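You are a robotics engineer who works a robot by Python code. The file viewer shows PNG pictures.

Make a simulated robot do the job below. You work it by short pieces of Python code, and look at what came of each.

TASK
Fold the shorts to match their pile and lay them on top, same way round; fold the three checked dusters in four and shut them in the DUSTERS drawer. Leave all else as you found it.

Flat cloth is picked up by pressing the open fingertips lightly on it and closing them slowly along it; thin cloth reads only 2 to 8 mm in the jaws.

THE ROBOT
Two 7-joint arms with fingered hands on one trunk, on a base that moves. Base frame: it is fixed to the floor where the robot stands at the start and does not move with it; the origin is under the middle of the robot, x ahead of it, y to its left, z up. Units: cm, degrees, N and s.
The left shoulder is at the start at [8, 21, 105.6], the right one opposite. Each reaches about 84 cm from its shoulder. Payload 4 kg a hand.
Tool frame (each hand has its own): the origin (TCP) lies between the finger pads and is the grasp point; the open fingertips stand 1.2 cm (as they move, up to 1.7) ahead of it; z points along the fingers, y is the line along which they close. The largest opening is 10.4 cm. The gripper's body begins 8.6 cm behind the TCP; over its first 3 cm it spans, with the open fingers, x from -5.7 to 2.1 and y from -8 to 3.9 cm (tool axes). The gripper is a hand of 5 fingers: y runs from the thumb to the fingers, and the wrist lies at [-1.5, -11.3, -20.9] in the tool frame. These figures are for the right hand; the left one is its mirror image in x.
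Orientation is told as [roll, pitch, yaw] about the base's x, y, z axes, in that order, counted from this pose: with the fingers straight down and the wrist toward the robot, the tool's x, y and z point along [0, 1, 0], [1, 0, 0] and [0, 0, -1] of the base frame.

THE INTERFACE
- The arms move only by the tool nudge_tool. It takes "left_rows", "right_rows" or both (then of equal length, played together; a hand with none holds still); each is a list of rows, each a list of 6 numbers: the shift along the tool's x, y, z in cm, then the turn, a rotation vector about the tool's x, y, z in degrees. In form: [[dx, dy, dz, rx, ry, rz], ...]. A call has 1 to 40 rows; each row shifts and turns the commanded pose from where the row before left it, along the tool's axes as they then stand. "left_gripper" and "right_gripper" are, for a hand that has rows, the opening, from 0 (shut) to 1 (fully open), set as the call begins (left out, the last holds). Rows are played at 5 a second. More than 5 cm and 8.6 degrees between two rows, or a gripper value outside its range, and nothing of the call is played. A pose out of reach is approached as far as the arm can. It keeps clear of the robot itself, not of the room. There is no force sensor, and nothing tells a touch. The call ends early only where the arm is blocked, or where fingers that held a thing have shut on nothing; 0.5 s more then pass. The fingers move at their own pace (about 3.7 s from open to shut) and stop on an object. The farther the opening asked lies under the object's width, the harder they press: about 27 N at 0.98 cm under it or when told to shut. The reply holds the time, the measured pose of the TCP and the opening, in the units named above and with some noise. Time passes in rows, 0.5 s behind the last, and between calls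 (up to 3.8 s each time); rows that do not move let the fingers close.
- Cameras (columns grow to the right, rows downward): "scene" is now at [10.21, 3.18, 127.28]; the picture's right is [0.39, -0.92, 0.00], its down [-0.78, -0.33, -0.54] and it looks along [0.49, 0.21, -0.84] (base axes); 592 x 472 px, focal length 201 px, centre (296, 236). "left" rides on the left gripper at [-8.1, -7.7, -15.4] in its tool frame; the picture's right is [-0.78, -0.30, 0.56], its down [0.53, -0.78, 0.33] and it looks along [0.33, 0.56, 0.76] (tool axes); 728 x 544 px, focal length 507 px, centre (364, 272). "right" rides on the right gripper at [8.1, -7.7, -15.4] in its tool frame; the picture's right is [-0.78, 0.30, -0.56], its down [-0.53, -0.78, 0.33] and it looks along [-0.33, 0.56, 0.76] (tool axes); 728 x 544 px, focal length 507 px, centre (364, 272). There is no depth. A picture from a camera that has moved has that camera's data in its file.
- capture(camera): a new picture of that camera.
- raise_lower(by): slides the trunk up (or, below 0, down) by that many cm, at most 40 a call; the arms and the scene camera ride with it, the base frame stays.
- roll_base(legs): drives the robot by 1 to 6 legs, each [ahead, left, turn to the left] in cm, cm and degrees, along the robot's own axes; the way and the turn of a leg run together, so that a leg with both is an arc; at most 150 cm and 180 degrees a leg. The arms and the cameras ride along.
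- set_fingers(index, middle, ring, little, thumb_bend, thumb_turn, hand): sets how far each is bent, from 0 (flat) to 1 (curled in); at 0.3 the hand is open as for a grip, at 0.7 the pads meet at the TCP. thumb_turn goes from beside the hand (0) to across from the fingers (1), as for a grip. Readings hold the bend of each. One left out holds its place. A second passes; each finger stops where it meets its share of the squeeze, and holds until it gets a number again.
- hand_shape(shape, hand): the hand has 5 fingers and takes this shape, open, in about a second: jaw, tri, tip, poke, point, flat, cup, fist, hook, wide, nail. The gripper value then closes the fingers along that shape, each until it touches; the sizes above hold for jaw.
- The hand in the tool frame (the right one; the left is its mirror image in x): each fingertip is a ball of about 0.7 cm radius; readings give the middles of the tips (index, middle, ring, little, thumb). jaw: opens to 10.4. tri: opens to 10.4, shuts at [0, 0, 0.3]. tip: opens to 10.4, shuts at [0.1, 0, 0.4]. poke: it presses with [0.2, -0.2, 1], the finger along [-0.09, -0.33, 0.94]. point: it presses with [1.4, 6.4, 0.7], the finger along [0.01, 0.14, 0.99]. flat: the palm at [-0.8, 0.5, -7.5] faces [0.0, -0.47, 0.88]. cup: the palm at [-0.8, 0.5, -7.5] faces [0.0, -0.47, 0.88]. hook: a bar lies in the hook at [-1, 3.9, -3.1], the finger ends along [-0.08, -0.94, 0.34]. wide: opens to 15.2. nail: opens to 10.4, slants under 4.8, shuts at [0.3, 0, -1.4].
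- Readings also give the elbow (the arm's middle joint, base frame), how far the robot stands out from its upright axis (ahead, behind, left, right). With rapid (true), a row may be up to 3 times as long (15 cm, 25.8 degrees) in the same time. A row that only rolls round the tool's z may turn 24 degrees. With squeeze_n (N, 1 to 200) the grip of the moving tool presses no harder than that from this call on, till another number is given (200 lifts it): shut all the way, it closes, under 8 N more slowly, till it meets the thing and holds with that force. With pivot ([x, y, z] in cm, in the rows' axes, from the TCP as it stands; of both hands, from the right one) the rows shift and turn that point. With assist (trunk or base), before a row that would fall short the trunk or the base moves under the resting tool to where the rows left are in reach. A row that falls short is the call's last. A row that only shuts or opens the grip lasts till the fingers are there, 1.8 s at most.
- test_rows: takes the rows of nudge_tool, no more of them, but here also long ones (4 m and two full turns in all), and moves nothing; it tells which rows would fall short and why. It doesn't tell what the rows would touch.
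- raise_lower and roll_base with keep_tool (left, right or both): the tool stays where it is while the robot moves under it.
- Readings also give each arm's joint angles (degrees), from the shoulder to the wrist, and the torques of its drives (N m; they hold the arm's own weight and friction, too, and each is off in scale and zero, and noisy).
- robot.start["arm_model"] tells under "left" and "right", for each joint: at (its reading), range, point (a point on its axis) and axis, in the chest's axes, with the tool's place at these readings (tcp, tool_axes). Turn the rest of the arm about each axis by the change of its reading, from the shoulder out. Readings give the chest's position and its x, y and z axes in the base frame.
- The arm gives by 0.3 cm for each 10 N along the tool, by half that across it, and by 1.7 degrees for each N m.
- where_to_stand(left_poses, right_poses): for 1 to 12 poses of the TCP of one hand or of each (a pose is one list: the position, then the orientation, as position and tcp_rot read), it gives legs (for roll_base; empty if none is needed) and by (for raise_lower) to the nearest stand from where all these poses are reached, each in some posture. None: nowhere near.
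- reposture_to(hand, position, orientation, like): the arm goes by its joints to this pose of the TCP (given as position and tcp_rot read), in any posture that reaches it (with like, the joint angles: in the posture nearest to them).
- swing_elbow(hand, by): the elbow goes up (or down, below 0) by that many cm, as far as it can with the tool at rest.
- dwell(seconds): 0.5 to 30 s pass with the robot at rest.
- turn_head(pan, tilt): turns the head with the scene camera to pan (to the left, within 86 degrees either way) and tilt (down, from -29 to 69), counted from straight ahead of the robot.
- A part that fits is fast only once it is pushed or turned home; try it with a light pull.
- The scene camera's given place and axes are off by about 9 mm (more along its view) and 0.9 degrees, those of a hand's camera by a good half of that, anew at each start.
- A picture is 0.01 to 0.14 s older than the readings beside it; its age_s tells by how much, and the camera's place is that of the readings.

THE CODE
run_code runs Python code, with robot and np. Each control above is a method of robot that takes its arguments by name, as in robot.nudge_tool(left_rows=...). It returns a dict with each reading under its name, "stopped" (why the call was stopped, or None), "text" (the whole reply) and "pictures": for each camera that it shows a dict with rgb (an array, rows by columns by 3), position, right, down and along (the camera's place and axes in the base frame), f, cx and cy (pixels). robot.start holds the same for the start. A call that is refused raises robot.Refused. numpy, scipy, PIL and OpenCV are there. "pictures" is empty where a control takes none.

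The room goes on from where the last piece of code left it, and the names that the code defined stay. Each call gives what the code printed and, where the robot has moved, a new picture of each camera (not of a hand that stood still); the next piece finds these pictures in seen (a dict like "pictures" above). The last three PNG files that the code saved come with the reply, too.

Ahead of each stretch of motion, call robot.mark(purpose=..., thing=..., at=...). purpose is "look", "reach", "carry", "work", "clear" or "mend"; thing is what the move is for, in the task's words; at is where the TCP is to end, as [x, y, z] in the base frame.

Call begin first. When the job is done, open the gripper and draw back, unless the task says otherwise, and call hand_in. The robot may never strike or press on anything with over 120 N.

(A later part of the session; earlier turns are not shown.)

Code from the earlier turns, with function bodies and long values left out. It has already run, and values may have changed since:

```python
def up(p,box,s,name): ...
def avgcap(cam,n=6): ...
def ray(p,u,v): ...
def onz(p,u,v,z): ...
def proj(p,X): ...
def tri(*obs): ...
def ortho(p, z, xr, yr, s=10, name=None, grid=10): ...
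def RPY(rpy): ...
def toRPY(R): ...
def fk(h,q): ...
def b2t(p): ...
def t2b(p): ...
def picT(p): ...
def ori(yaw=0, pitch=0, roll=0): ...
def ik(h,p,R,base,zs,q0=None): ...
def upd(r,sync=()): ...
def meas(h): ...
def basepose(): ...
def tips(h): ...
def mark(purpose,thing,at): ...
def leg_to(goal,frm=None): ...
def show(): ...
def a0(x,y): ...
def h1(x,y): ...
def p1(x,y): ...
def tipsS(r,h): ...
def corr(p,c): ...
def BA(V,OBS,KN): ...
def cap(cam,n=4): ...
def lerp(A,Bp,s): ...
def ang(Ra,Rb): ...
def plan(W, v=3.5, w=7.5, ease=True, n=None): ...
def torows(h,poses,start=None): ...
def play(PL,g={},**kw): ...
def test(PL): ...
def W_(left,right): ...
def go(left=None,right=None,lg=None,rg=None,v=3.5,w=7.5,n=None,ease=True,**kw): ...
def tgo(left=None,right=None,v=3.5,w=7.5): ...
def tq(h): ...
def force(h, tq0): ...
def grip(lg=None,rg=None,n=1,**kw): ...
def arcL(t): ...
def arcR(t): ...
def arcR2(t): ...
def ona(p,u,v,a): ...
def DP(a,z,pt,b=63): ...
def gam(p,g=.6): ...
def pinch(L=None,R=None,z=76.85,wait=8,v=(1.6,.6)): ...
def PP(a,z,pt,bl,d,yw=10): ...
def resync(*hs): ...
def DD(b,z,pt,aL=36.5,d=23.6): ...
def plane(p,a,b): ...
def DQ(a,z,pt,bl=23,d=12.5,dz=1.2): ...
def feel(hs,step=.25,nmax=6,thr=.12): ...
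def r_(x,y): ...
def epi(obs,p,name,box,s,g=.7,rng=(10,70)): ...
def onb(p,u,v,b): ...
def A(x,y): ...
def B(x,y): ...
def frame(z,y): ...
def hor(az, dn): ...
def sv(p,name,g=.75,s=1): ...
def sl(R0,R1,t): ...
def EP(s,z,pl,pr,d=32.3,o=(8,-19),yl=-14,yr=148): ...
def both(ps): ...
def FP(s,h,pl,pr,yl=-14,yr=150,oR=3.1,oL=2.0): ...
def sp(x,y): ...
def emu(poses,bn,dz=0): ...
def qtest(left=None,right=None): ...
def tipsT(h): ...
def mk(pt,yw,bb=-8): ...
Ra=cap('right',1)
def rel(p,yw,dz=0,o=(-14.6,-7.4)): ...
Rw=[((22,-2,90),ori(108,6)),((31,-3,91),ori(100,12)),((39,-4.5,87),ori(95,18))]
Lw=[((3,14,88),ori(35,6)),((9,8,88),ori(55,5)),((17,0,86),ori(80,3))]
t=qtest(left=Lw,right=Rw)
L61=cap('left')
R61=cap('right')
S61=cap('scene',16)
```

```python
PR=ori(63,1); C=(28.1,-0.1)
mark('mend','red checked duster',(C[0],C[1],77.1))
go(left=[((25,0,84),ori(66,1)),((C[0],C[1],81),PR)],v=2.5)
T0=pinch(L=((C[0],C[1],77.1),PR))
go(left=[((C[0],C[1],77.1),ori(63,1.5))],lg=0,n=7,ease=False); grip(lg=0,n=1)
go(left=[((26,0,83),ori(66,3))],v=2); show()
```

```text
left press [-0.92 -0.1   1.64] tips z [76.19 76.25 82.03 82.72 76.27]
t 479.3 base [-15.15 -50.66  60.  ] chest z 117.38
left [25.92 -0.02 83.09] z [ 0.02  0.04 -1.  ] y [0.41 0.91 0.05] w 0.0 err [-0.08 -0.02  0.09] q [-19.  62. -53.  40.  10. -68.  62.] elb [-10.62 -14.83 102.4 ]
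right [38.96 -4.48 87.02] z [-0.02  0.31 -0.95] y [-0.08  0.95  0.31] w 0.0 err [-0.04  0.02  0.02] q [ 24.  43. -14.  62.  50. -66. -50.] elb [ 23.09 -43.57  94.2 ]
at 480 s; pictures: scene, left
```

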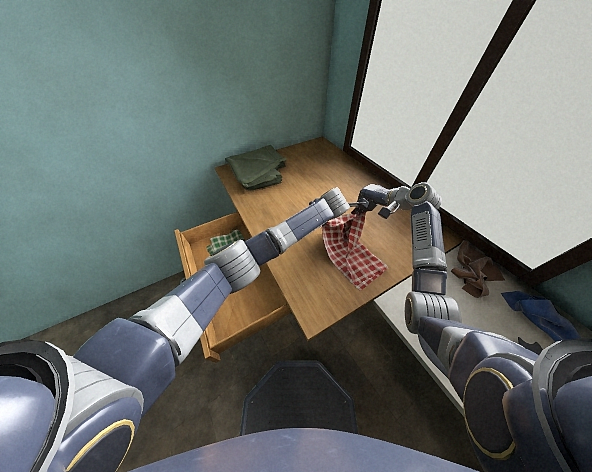

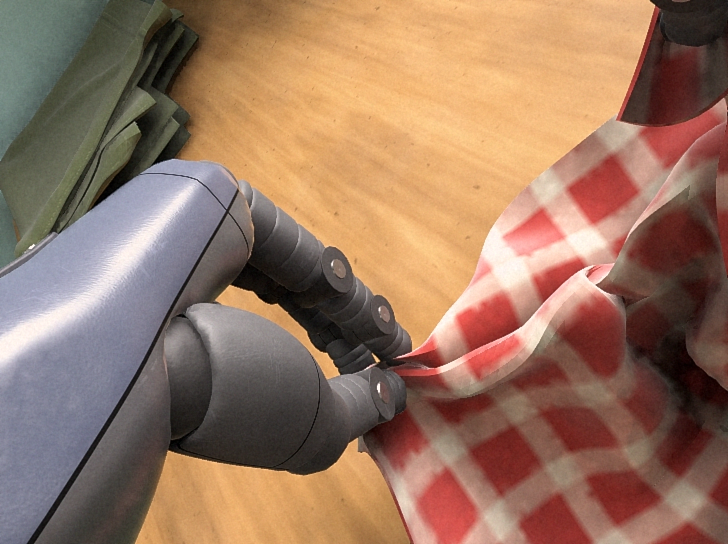

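```python
def QP(s,z,pt,d=22.4,c=(20,-6),psi=70,yw=8):
    u=np.array([np.cos(np.radians(psi)),np.sin(np.radians(psi)),0]); n=np.array([-u[1],u[0],0]); P=np.array([c[0],c[1],z])+s*u
    return (P+n*d/2,ori(psi-yw,pt)),(P-n*d/2,ori(psi+yw,pt))
ps=[QP(8,96,12,21,c=(24,-7)),QP(13,108,25,22),QP(22,113,35)]
pe=[QP(22,108,35),QP(10,99,30),QP(-4,87,25),QP(-13.4,78.5,30)]
t=qtest(**both(ps+pe)); print(t); assert 'every' in t
mark('mend','red checked duster',ps[-1][1][0])
go(**both(ps),v=3)
S62=cap('scene',4); up(gam(S62,.9),(220,130,400,290),5,'a.png'); show()
```

```text
every row is in reach
t 483.4 base [-15.15 -50.66  60.  ] chest z 117.31
left [ 17.22  18.28 113.08] z [ 0.28  0.5  -0.82] y [0.39 0.72 0.57] w 0.0 err [ 0.22 -0.23  0.08] q [  8.  75. -48.  66.   7. -63.  43.] elb [-19.62  -6.07 108.4 ]
right [ 37.34  11.12 113.15] z [ 0.11  0.57 -0.82] y [0.17 0.8  0.58] w 0.0 err [-0.71  0.28  0.15] q [  7.  71. -13.  53.  31. -53. -14.] elb [ 24.46 -32.44 105.9 ]
at 485 s; pictures: scene, right, left, a.png
```

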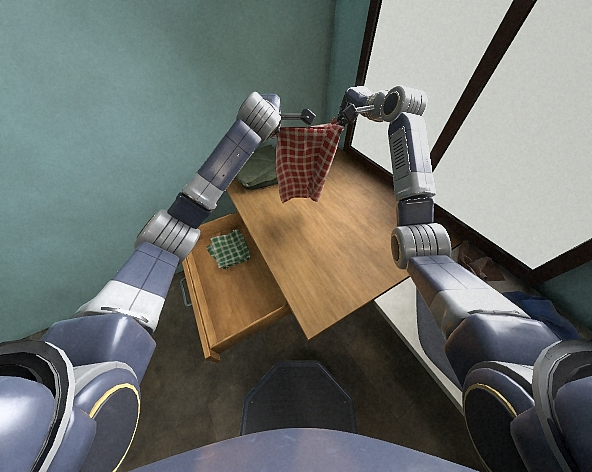

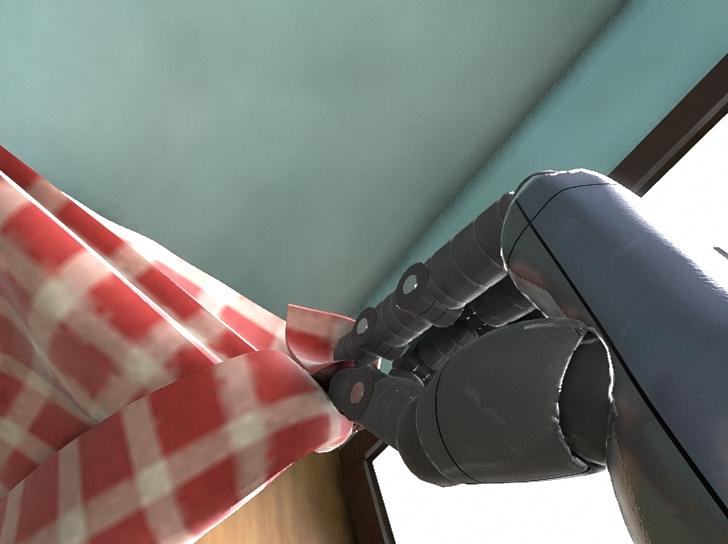

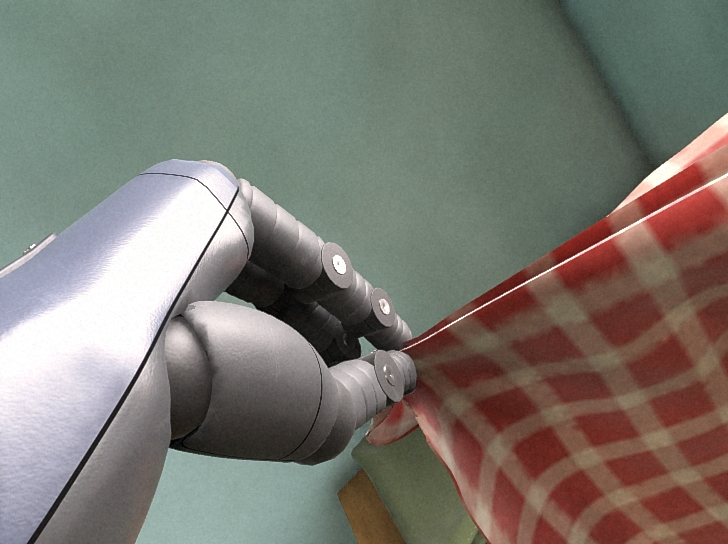

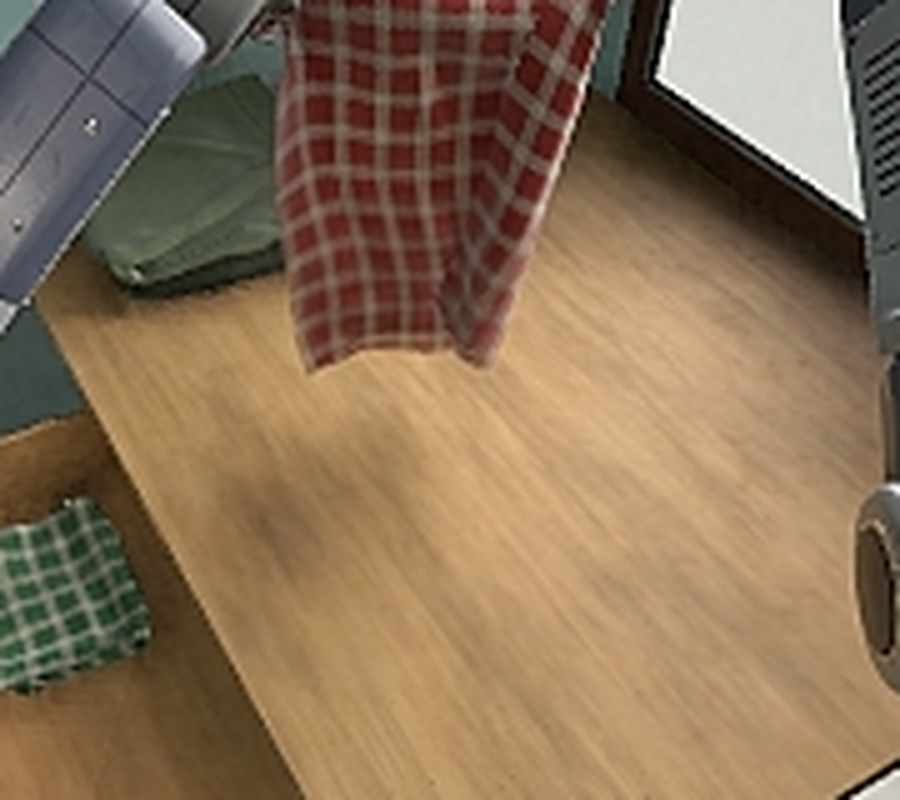

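```python
def QQ(s,z,pt,d=20.8,yr=130,c=(20,-7),ptr=None):
    L_,R_=QP(s,z,pt,d,c=c); return L_,(R_[0],ori(yr,pt if ptr is None else ptr))
p=QQ(16,113,30,20.8,100,c=(20,-6)); print(qtest(**both([p]))); go(**both([p])); show()
for bn in ((-15.15,-50.66,60),(-6,-56,70),(-8,-62,70)):
  for dz in (0,-8,-14):
    A=both([QQ(0,113,20),QQ(-21,111,10),QQ(-20,107,10),QQ(-8,98,5)])
    print(bn,dz,'start',qtest(left=emu(A['left'],bn,dz),right=emu(A['right'],bn,dz))[:130])
  for dz in (0,6):
    A=both([QQ(-8,98,5),QQ(4,88,0,yr=115),QQ(13.4,78.3,-3,yr=105)])
    print(bn,dz,'end',qtest(left=emu(A['left'],bn,dz),right=emu(A['right'],bn,dz))[:130])
```

```text
every row is in reach
t 487.5 base [-15.15 -50.66  60.  ] chest z 117.35
left [ 15.63  12.58 113.04] z [ 0.24  0.44 -0.87] y [0.41 0.76 0.5 ] w 0.0 err [-0.07 -0.01  0.04] q [  8.  74. -48.  77.  10. -77.  44.] elb [-19.89  -6.21 108.  ]
right [ 34.92   5.59 113.07] z [-0.09  0.5  -0.86] y [-0.15  0.85  0.51] w 0.0 err [-0.33  0.11  0.07] q [ 13.  73.  -9.  53.  53. -72. -37.] elb [ 26.72 -34.02 106.6 ]
(-15.15, -50.66, 60) 0 start every row is in reach
(-15.15, -50.66, 60) -8 start every row is in reach
(-15.15, -50.66, 60) -14 start every row is in reach
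(-15.15, -50.66, 60) 0 end every row is in reach
(-15.15, -50.66, 60) 6 end every row is in reach
(-6, -56, 70) 0 start every row is in reach
(-6, -56, 70) -8 start every row is in reach
(-6, -56, 70) -14 start every row is in reach
(-6, -56, 70) 0 end every row is in reach
(-6, -56, 70) 6 end every row is in reach
(-8, -62, 70) 0 start every row is in reach
(-8, -62, 70) -8 start every row is in reach
(-8, -62, 70) -14 start every row is in reach
(-8, -62, 70) 0 end left hand would fall short: row 12 (row 12: joint 4 at its end (1 is at the shoulder); short by 1.0 cm and 0.0 degrees; the last p
(-8, -62, 70) 6 end every row is in reach
at 490 s; pictures: scene, right, left
```

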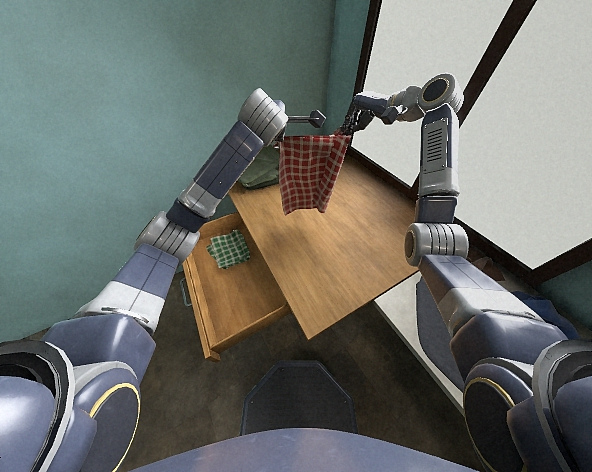

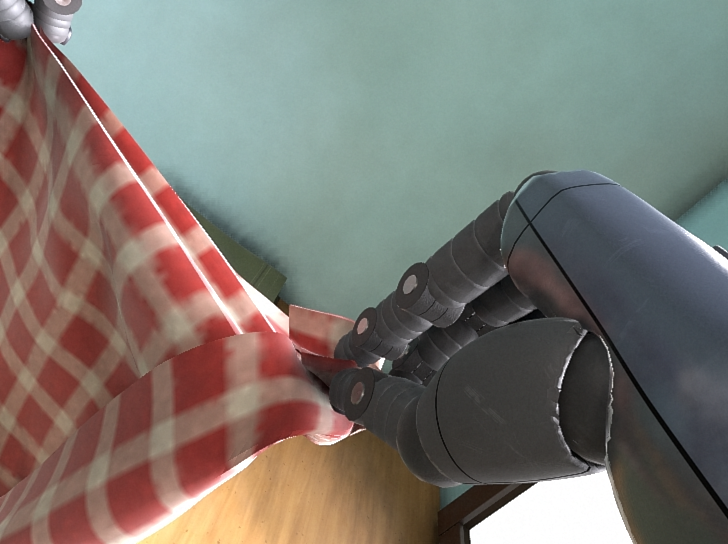

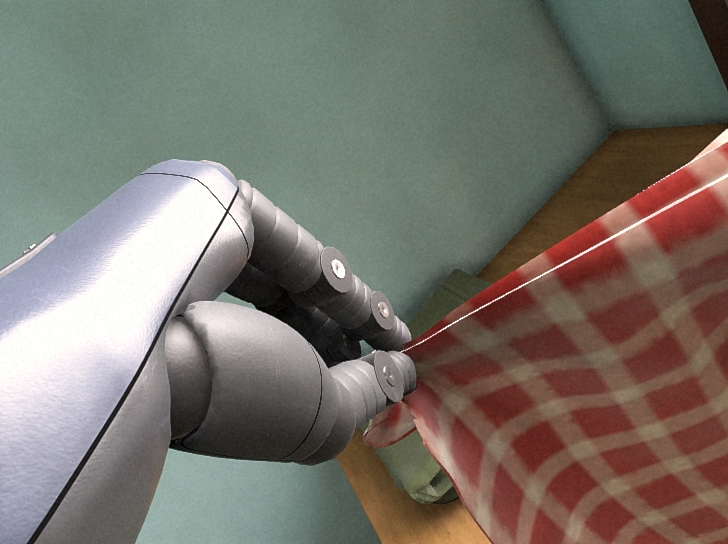

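```python
ps=[QQ(0,113,20,20.2,135),QQ(-21,111.5,10,20.2,160)]
pe=[QQ(-20,107.5,10,20.2,160),QQ(-8,98,5,20.2,160),QQ(4,88,0,20.2,150),QQ(13.4,78.3,-3,20.2,130)]
t=qtest(**both(ps+pe)); print(t)
if 'every' in t:
    go(**both(ps),v=3.2)
    S63=cap('scene',4); up(gam(S63,.9),(250,150,430,350),4.5,'a.png'); show()
```

```text
right hand would fall short: row 19, 20 (row 19: joint 4 at its end (1 is at the shoulder); short by 2.3 cm and 3.0 degrees; no clear posture reaches the last pose from here; it does with the base 10.0 cm ahead and 0.0 to the left; it does with the tool turned
at 490 s; pictures: scene
```

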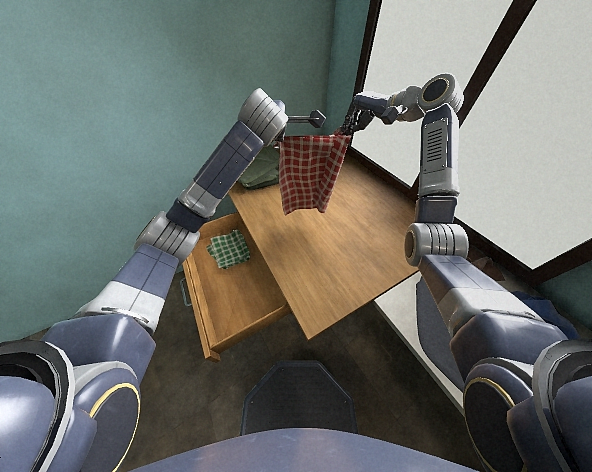

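```python
pe=[QQ(-20,107.5,10,20.2,160),QQ(-8,98,5,20.2,160),QQ(4,88,0,20.2,135),QQ(13,78.3,-3,20.2,108)]
t=qtest(**both(ps+pe)); print(t)
if 'every' in t:
    go(**both(ps),v=3.2)
    S63=cap('scene',4); up(gam(S63,.9),(250,150,430,350),4.5,'a.png'); show()
```

```text
left hand would fall short: row 9 (row 9: the arm would meet the robot's body; short by 2.5 cm and 1.0 degrees; another posture of the arm reaches the last pose; with assist the robot looks for a place from which the rows are in reach)
at 490 s; pictures: scene
```

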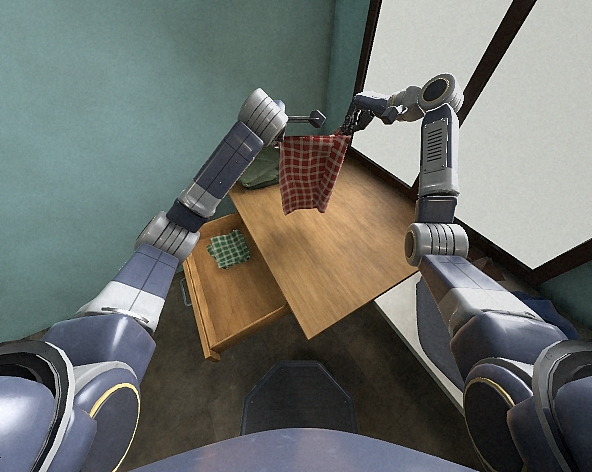

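```python
def QQ(s,z,pt,d=20.2,yr=130,yl=62,c=(20,-7)):
    L_,R_=QP(s,z,pt,d,c=c); return (L_[0],ori(yl,pt)),(R_[0],ori(yr,pt))
ps=[QQ(0,113,18,yr=135,yl=52),QQ(-20,111.5,5,yr=160,yl=40)]
pe=[QQ(-19,107.5,5,yr=160,yl=42),QQ(-8,98,5,yr=160,yl=55),QQ(4,88,0,yr=135),QQ(13,78.3,-3,yr=108)]
t=qtest(**both(ps+pe)); print(t)
if 'every' in t:
    go(**both(ps),v=3.2)
    S63=cap('scene',4); up(gam(S63,.9),(250,150,430,350),4.5,'a.png'); show()
```

```text
every row is in reach
t 493.0 base [-15.15 -50.66  60.  ] chest z 117.27
left [  3.64 -22.26 111.61] z [ 0.07  0.06 -1.  ] y [0.76 0.64 0.09] w 0.0 err [-0.03  0.08  0.11] q [   9.   98.  -56.  121.   70. -114.   81.] elb [-20.02  -4.71 120.4 ]
right [ 22.64 -29.21 111.42] z [-0.08  0.03 -1.  ] y [-0.94  0.34  0.09] w 0.0 err [-0.02  0.04 -0.08] q [  57.   80.  -47.   94.  122. -111.  -48.] elb [ 36.61 -54.18 110.6 ]
at 494 s; pictures: scene, right, left, a.png
```

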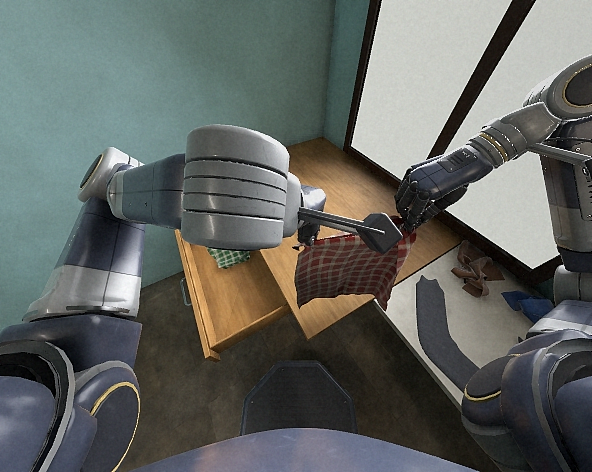

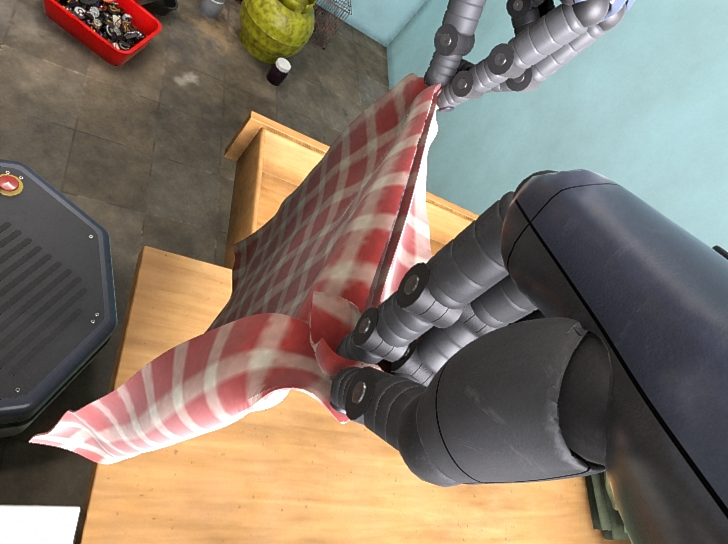

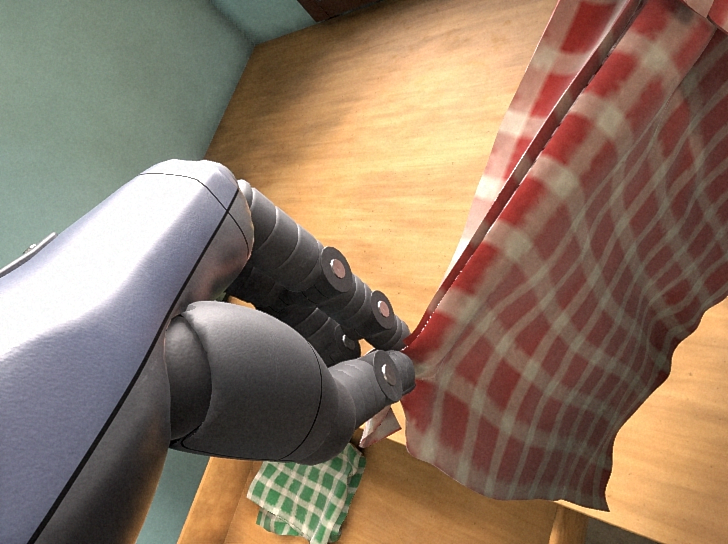

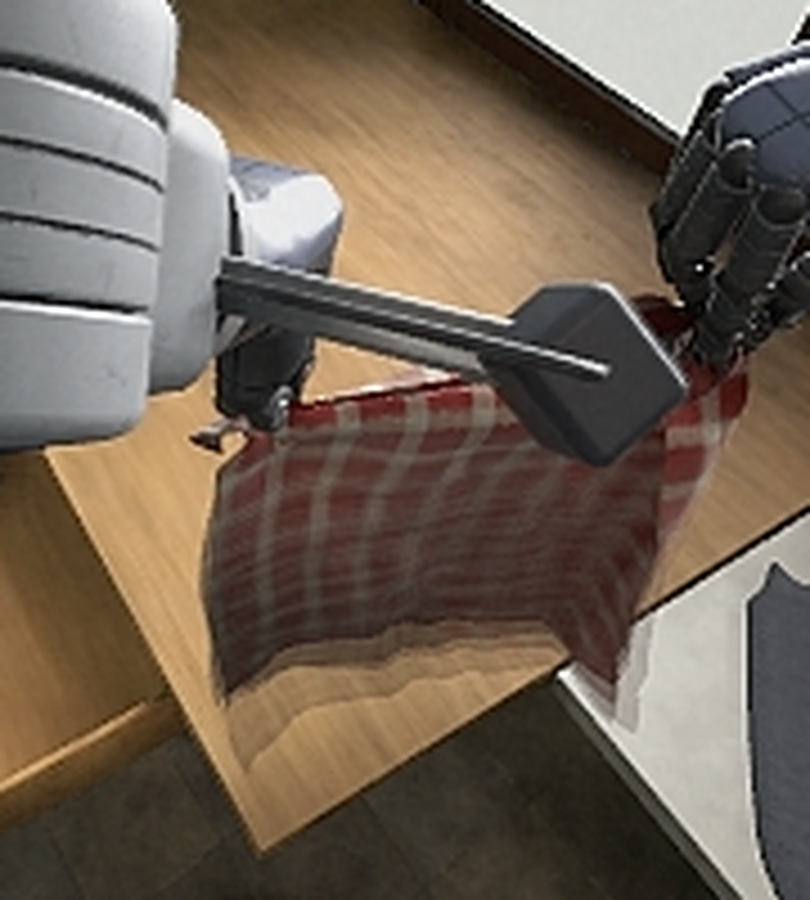

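```python
pe=[QQ(-19,108,5,yr=160,yl=42),QQ(-8,98.5,5,yr=160,yl=55),QQ(2,89.5,0,yr=145),QQ(8,83.5,0,yr=125),QQ(13,78.3,-3,yr=108)]
t=qtest(**both(pe)); print(t); assert 'every' in t
mark('mend','red checked duster',pe[-1][1][0])
go(**both(pe),v=2.6)
S64=cap('scene',8); ortho(gam(S64,.9),76.3,(-2,48),(-34,22),16,'a.png',5); show()
```

```text
every row is in reach
t 502.1 base [-15.15 -50.66  60.  ] chest z 117.28
left [14.82  8.71 78.32] z [-0.02 -0.04 -1.  ] y [ 0.47  0.88 -0.05] w 0.0 err [-0.14  0.04  0.02] q [  7.  71. -95.  49.  49. -53.  60.] elb [-19.9   -6.21 107.9 ]
right [33.85  1.92 78.36] z [ 0.01 -0.05 -1.  ] y [-0.31  0.95 -0.05] w 0.0 err [-0.09  0.16  0.06] q [ 13.  69. -66.  19.  89. -54. -55.] elb [ 27.39 -35.14 105.7 ]
at 502 s; pictures: scene, right, left, a.png
```

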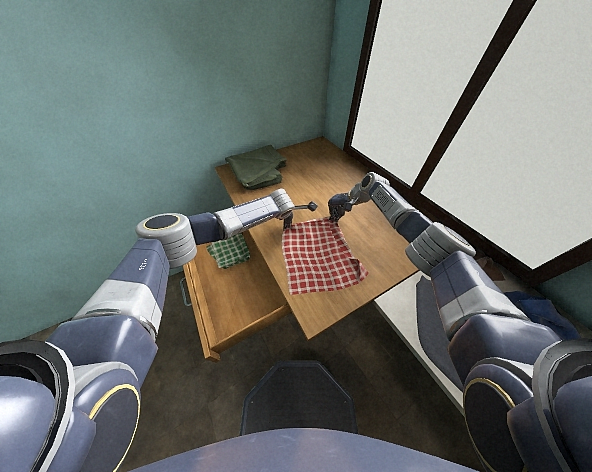

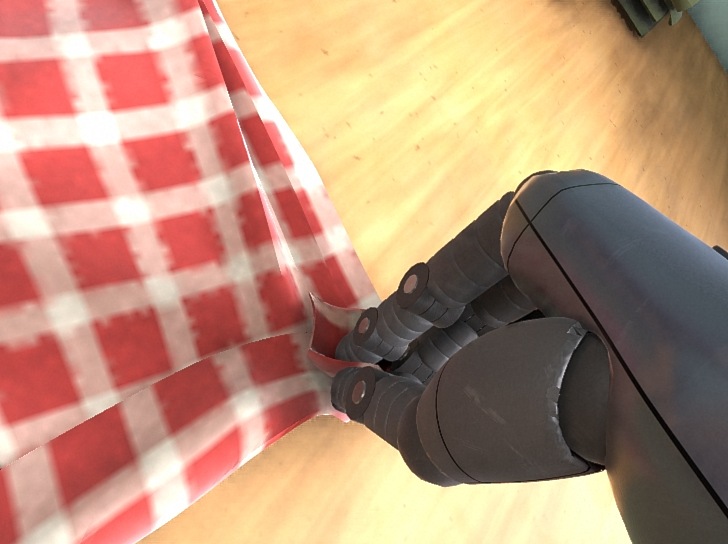

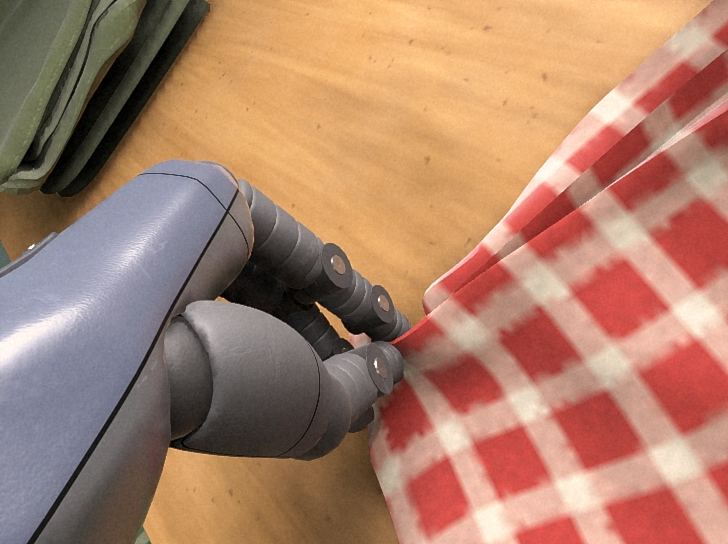

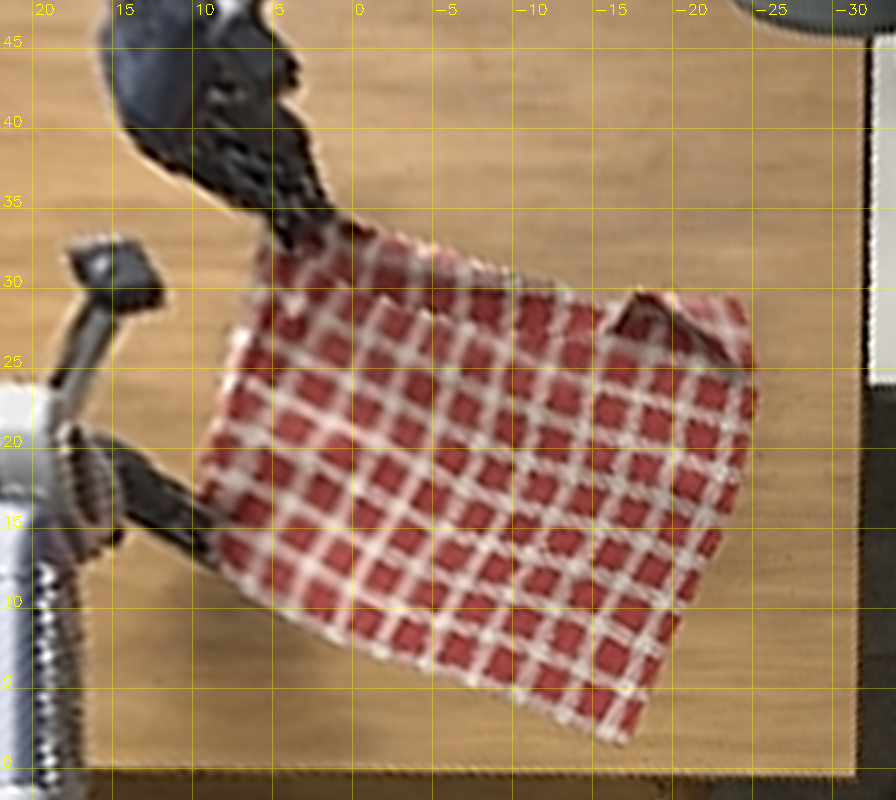

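```python
mark('clear','red checked duster',(30,-10,88))
grip(lg=.45,rg=.45,n=3)
Lw=[((15,10.5,81),ori(62,8)),((13,6,88),ori(62,8))]; Rw=[((36.5,0.5,81),ori(104,5)),((35,-4,88),ori(85,8))]
t=qtest(left=Lw,right=Rw); print(t); assert 'every' in t
go(left=Lw,right=Rw,v=[1.5,2.5])
S65=cap('scene',8); ortho(gam(S65,.9),76.3,(-2,48),(-34,22),16,'a.png',5); show()
```

```text
every row is in reach
t 507.5 base [-15.15 -50.66  60.  ] chest z 117.29
left [12.93  5.98 88.05] z [ 0.06  0.12 -0.99] y [0.47 0.87 0.14] w 4.81 err [-0.07 -0.02  0.05] q [ 18.  80. -98.  77.  38. -64.  77.] elb [-24.79  -3.91 112.4 ]
right [34.95 -3.94 87.92] z [ 0.01  0.14 -0.99] y [0.09 0.99 0.14] w 4.7 err [-0.05  0.06 -0.08] q [ 44.  67. -78.  71.  64. -48.  -0.] elb [ 34.13 -48.39 105.  ]
at 508 s; pictures: scene, right, left, a.png
```

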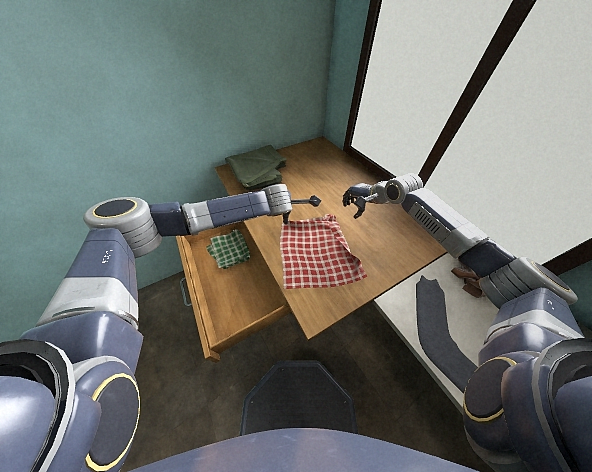

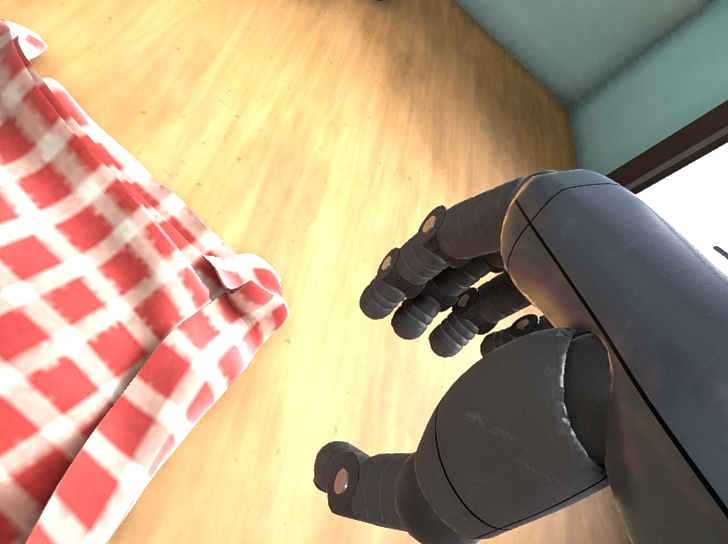

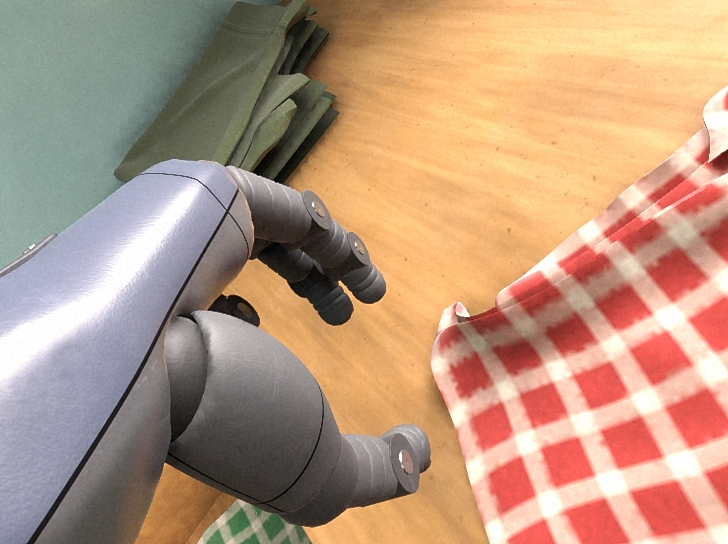

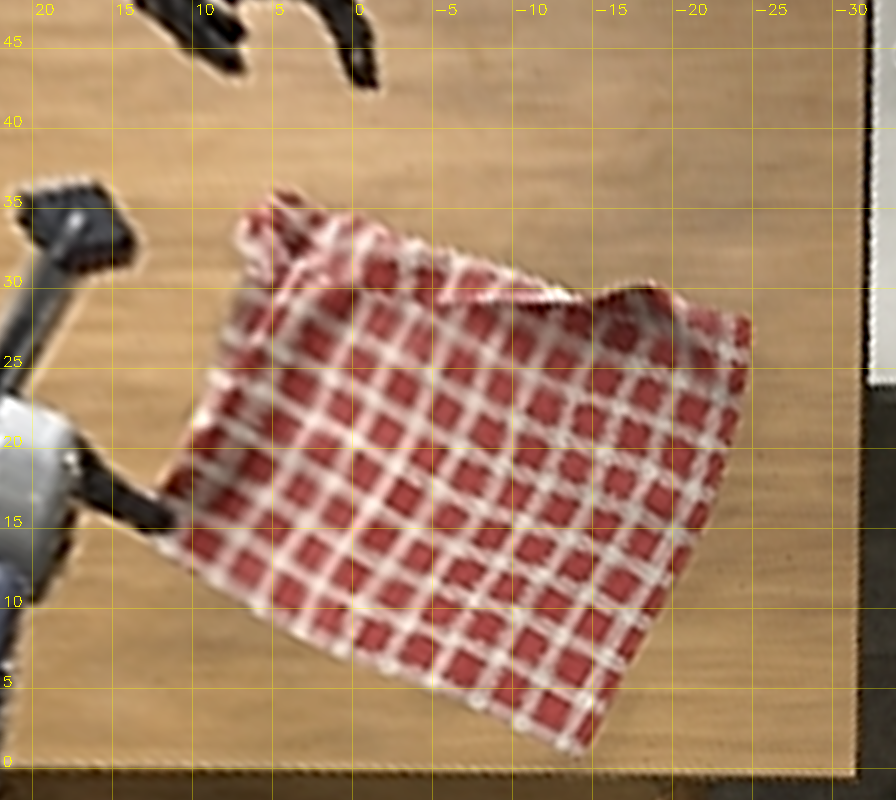

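```python
L65=cap('left',6); R65=cap('right',6)
up(gam(L65,1),(400,60,728,420),2.8,'a.png'); up(gam(R65,1.1),(0,0,330,420),2.4,'b.png'); up(gam(R65,1.1),(150,200,320,370),5.5,'c.png')
```

```text
at 508 s; pictures: a.png, b.png, c.png
```

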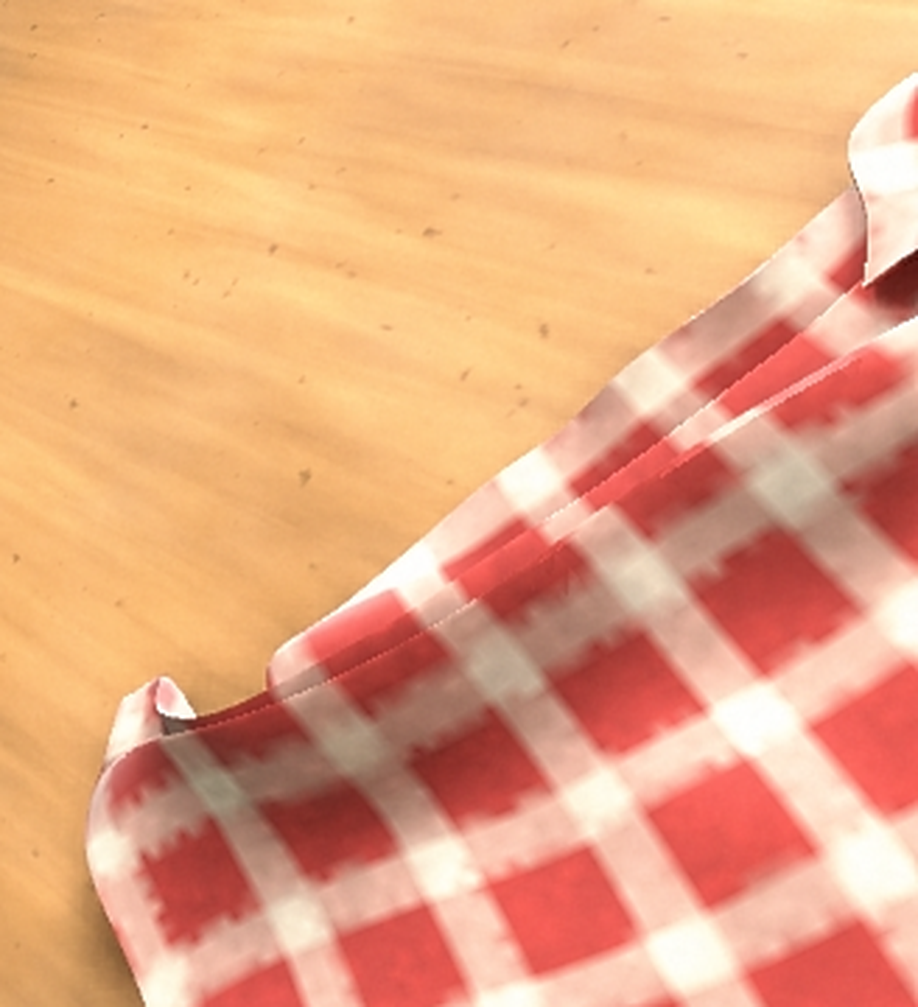

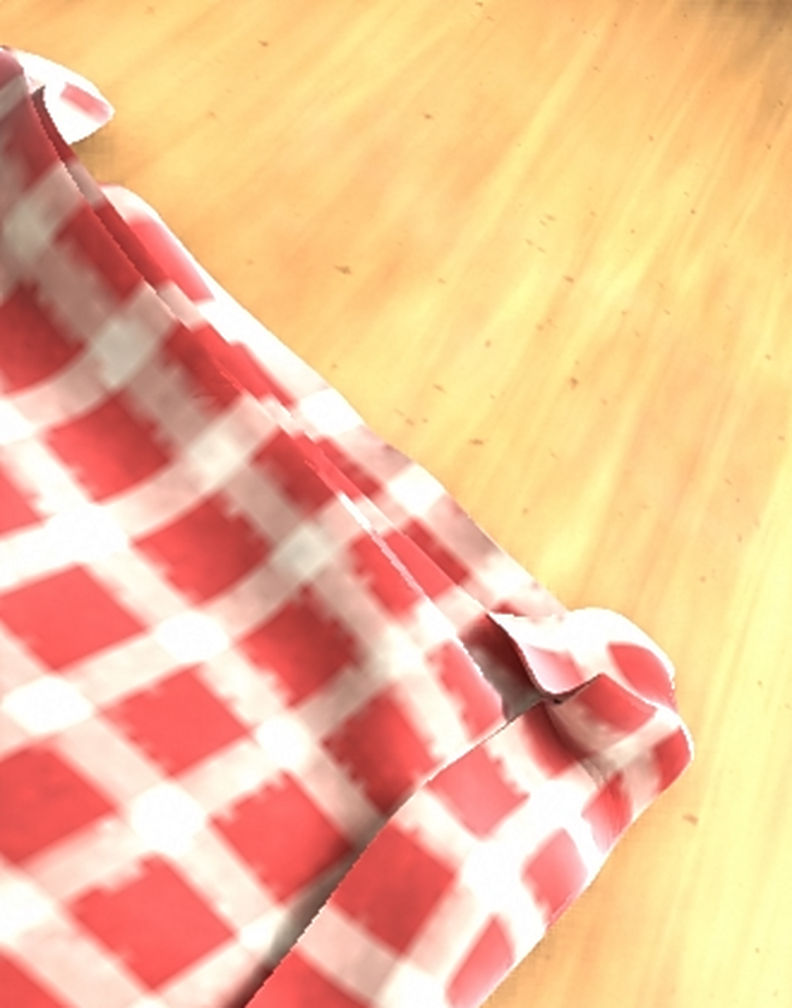

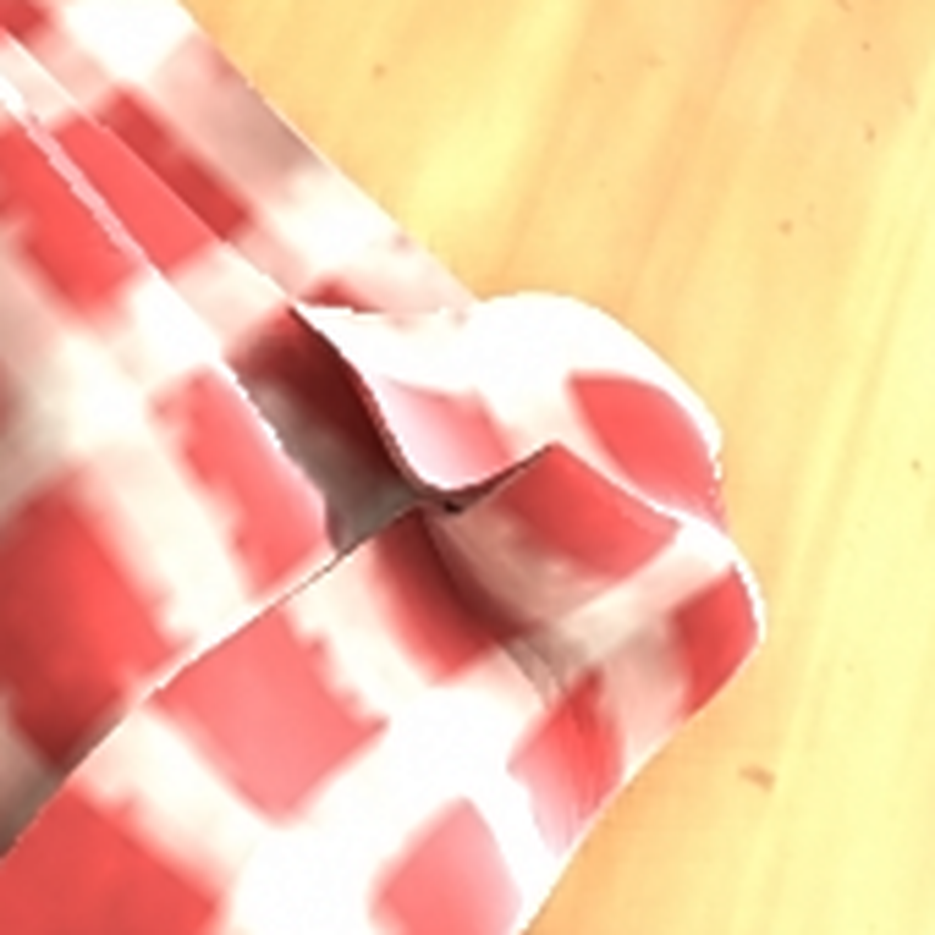

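```python
S65=cap('scene',16)
print('corner tip',tri((R65,204,256),(L65,709,162)))
print('left corner',tri((R65,47,46),(L65,458,302)))
epi([(R65,225,293),(R65,178,326),(R65,140,370),(R65,75,462)],S65,'a.png',(315,205,375,285),12,.9)
for uv in ((225,293),(178,326),(140,370),(75,462),(30,540)): print(uv,onz(R65,*uv,76.5),onz(R65,*uv,78))
for uv in ((288,312),(230,385),(160,470),(110,540)): print('fold',uv,onz(R65,*uv,76.5),onz(R65,*uv,77.5))
```

```text
corner tip (array([29.48,  4.43, 77.84]), [0.06, 0.06])
left corner (array([17.25, 11.69, 78.04]), [0.1, 0.1])
(225, 293) [31.64  3.86 76.5 ] [31.31  2.88 78.  ]
(178, 326) [30.01  0.72 76.5 ] [29.78 -0.07 78.  ]
(140, 370) [29.25 -2.24 76.5 ] [29.06 -2.85 78.  ]
(75, 462) [28.5  -6.93 76.5 ] [28.36 -7.26 78.  ]
(30, 540) [28.33 -9.96 76.5 ] [ 28.2  -10.11  78.  ]
fold (288, 312) [35.67  4.7  76.5 ] [35.29  4.02 77.5 ]
fold (230, 385) [33.72 -1.13 76.5 ] [33.42 -1.58 77.5 ]
fold (160, 470) [31.94 -6.17 76.5 ] [31.7  -6.42 77.5 ]
fold (110, 540) [31.09 -9.28 76.5 ] [30.9  -9.41 77.5 ]
at 508 s; pictures: a.png
```

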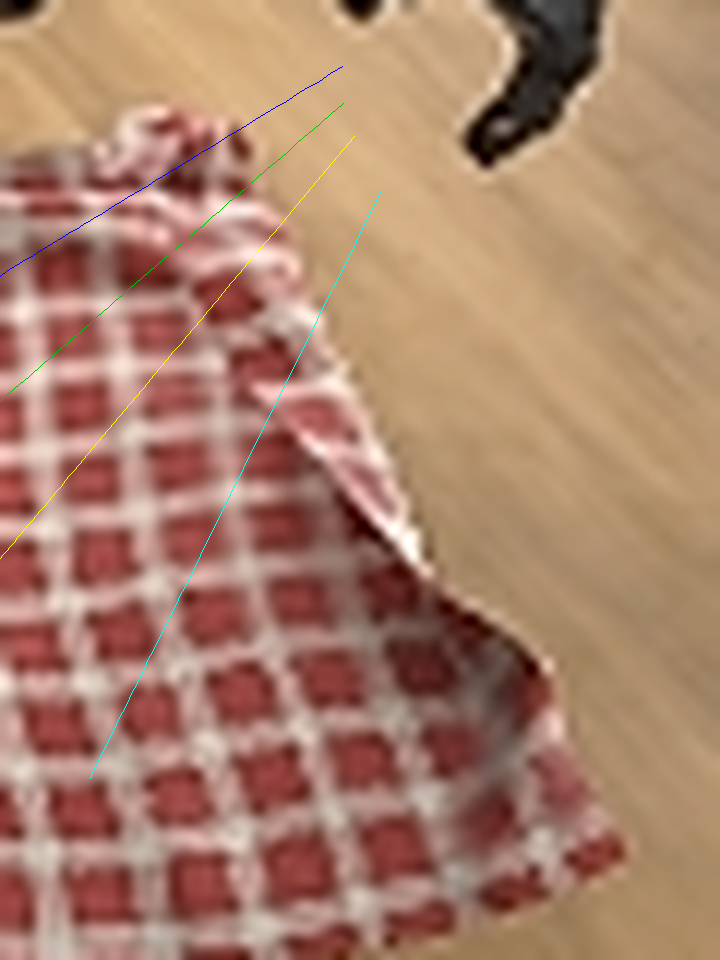

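```python
print(tri((R65,75,462),(S65,338.1,238.8)))
def TH(p,R,half=3.0): return (np.array(p,float)+half*R[:,1]-.25*R[:,2],R)   # TCP pose for a thumb-tip place
RB=ori(66,36)
Rw=[TH(p,RB) for p in ((26.5,-9.5,81.5),(27.2,-8.3,77.3),(29.8,-4.8,77.3),(32.3,-1.5,77.6),(36,1,79),(41,1.5,79.8),(42,-1,84))]
PL=((12.1,1.25,77.0),ori(63,.7))
print(qtest(left=[((12.1,1.25,81),PL[1])]+[PL]*6,right=Rw))
```

```text
(array([28.38, -7.28, 77.95]), [0.03, 0.03])
every row is in reach
at 508 s; pictures: scene
```

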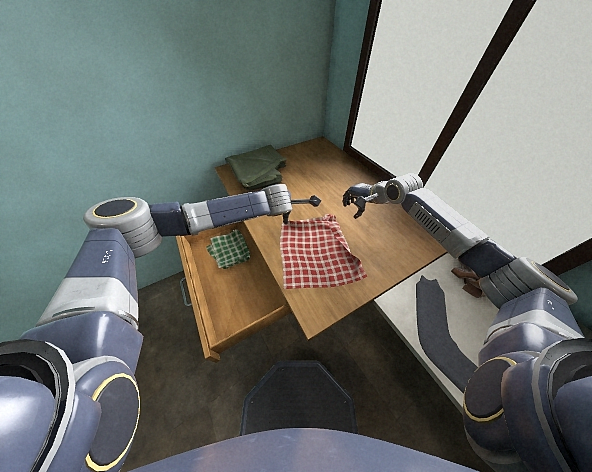

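```python
mark('mend','red checked duster',Rw[-2][0])
go(left=[((12.1,1.25,80.5),PL[1])],right=Rw[:1],v=2.6)
T0={h:tq(h) for h in('left','right')}
go(left=[((12.1,1.25,78.2),PL[1]),PL],right=[TH((27,-8.8,78.4),RB),Rw[1]],v=[1.6,.6])
print(force('left',T0['left']),tips('left')[:,2]-.7,tips('right')[4])
Ra=cap('right',1); sv(Ra,'b.png',1)
go(right=Rw[2:6],v=1.4)
go(right=Rw[6:],v=2)
S66=cap('scene',8); ortho(gam(S66,.9),76.3,(-2,48),(-34,22),16,'a.png',5); show()
```

```text
Traceback (most recent call last):
  File "code168", line 5, in <module>
    print(force('left',T0['left']),tips('left')[:,2]-.7,tips('right')[4])
          ~~~~~^^^^^^^^^^^^^^^^^^^
  File "code14", line 8, in force
    return Rot.from_euler('z',basepose()[2],degrees=True).as_matrix()@F
                              ~~~~~~~~^^
  File "code9", line 10, in basepose
    x,y,hd=ST['robot x, y, heading']; p=b2t([x,y,0]); return np.array([p[0],p[1],hd-TH])
                                                                                 ~~^~~
TypeError: unsupported operand type(s) for -: 'float' and 'function'
at 511 s; pictures: scene, right, left
```

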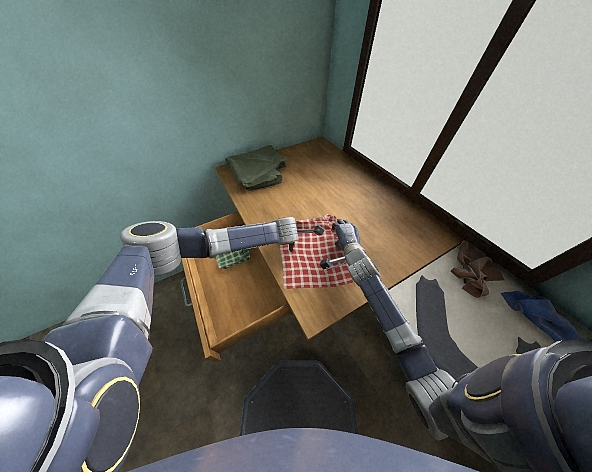

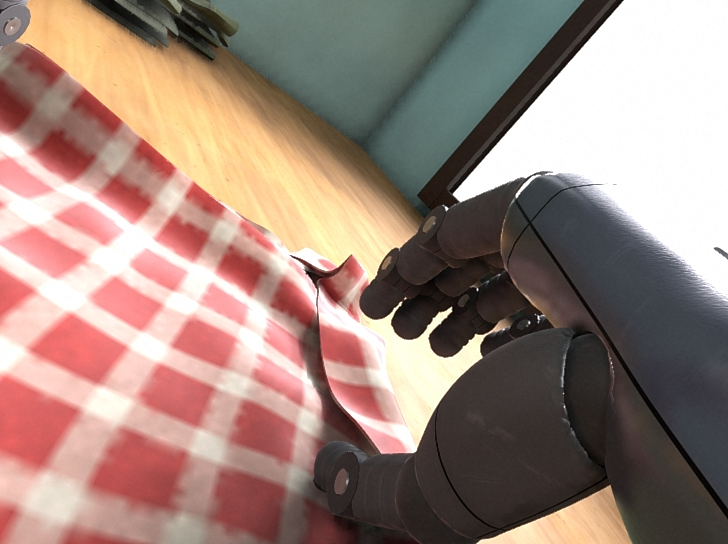

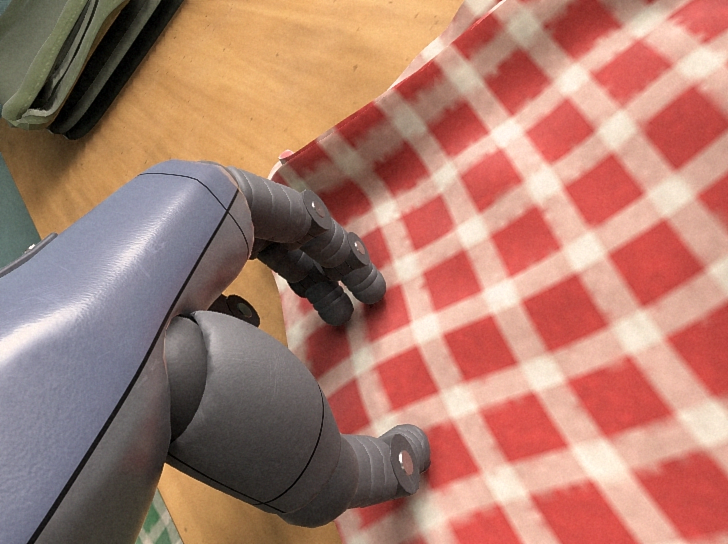

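```python
thumb_at=TH; TH=-8.5
show(); print(force('left',T0['left']),tips('left')[:,2]-.7,tips('right')[4])
assert np.linalg.norm(meas('right')[0]-Rw[1][0])<.5
go(right=Rw[2:6],v=1.4)
Ra=cap('right',1); sv(Ra,'b.png',1)
go(right=Rw[6:],v=2)
S66=cap('scene',8); ortho(gam(S66,.9),76.3,(-2,48),(-34,22),16,'a.png',5); show()
```

```text
t 510.6 base [-15.15 -50.66  60.  ] chest z 117.38
left [12.04  1.2  77.27] z [ 0.    0.01 -1.  ] y [0.46 0.89 0.01] w 4.83 err [-0.06 -0.05  0.27] q [  14.   69. -103.   71.   34.  -60.   82.] elb [-23.33  -5.61 107.  ]
right [28.03 -6.21 79.26] z [ 0.24  0.54 -0.81] y [0.33 0.74 0.59] w 4.7 err [-0.1   0.01 -0.01] q [ 58.  14. -75.  85. -20. -19.  36.] elb [ 14.22 -55.91  88.2 ]
[-1.41 -1.26  8.1 ] [76.12 76.19 81.99 82.76 76.27] [27.01 -8.44 77.17]
t 515.4 base [-15.15 -50.66  60.  ] chest z 117.3
left [12.08  1.19 77.26] z [ 0.    0.01 -1.  ] y [0.46 0.89 0.01] w 4.7 err [-0.02 -0.06  0.26] q [  14.   69. -103.   71.   34.  -61.   82.] elb [-23.33  -5.61 106.9 ]
right [42.91  1.09 85.98] z [ 0.24  0.54 -0.81] y [0.33 0.74 0.59] w 4.7 err [-0.02  0.01  0.01] q [ 42.  53. -76.  62.   3. -15.  50.] elb [ 30.35 -48.85  98.8 ]
at 515 s; pictures: scene, right, b.png, a.png
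```

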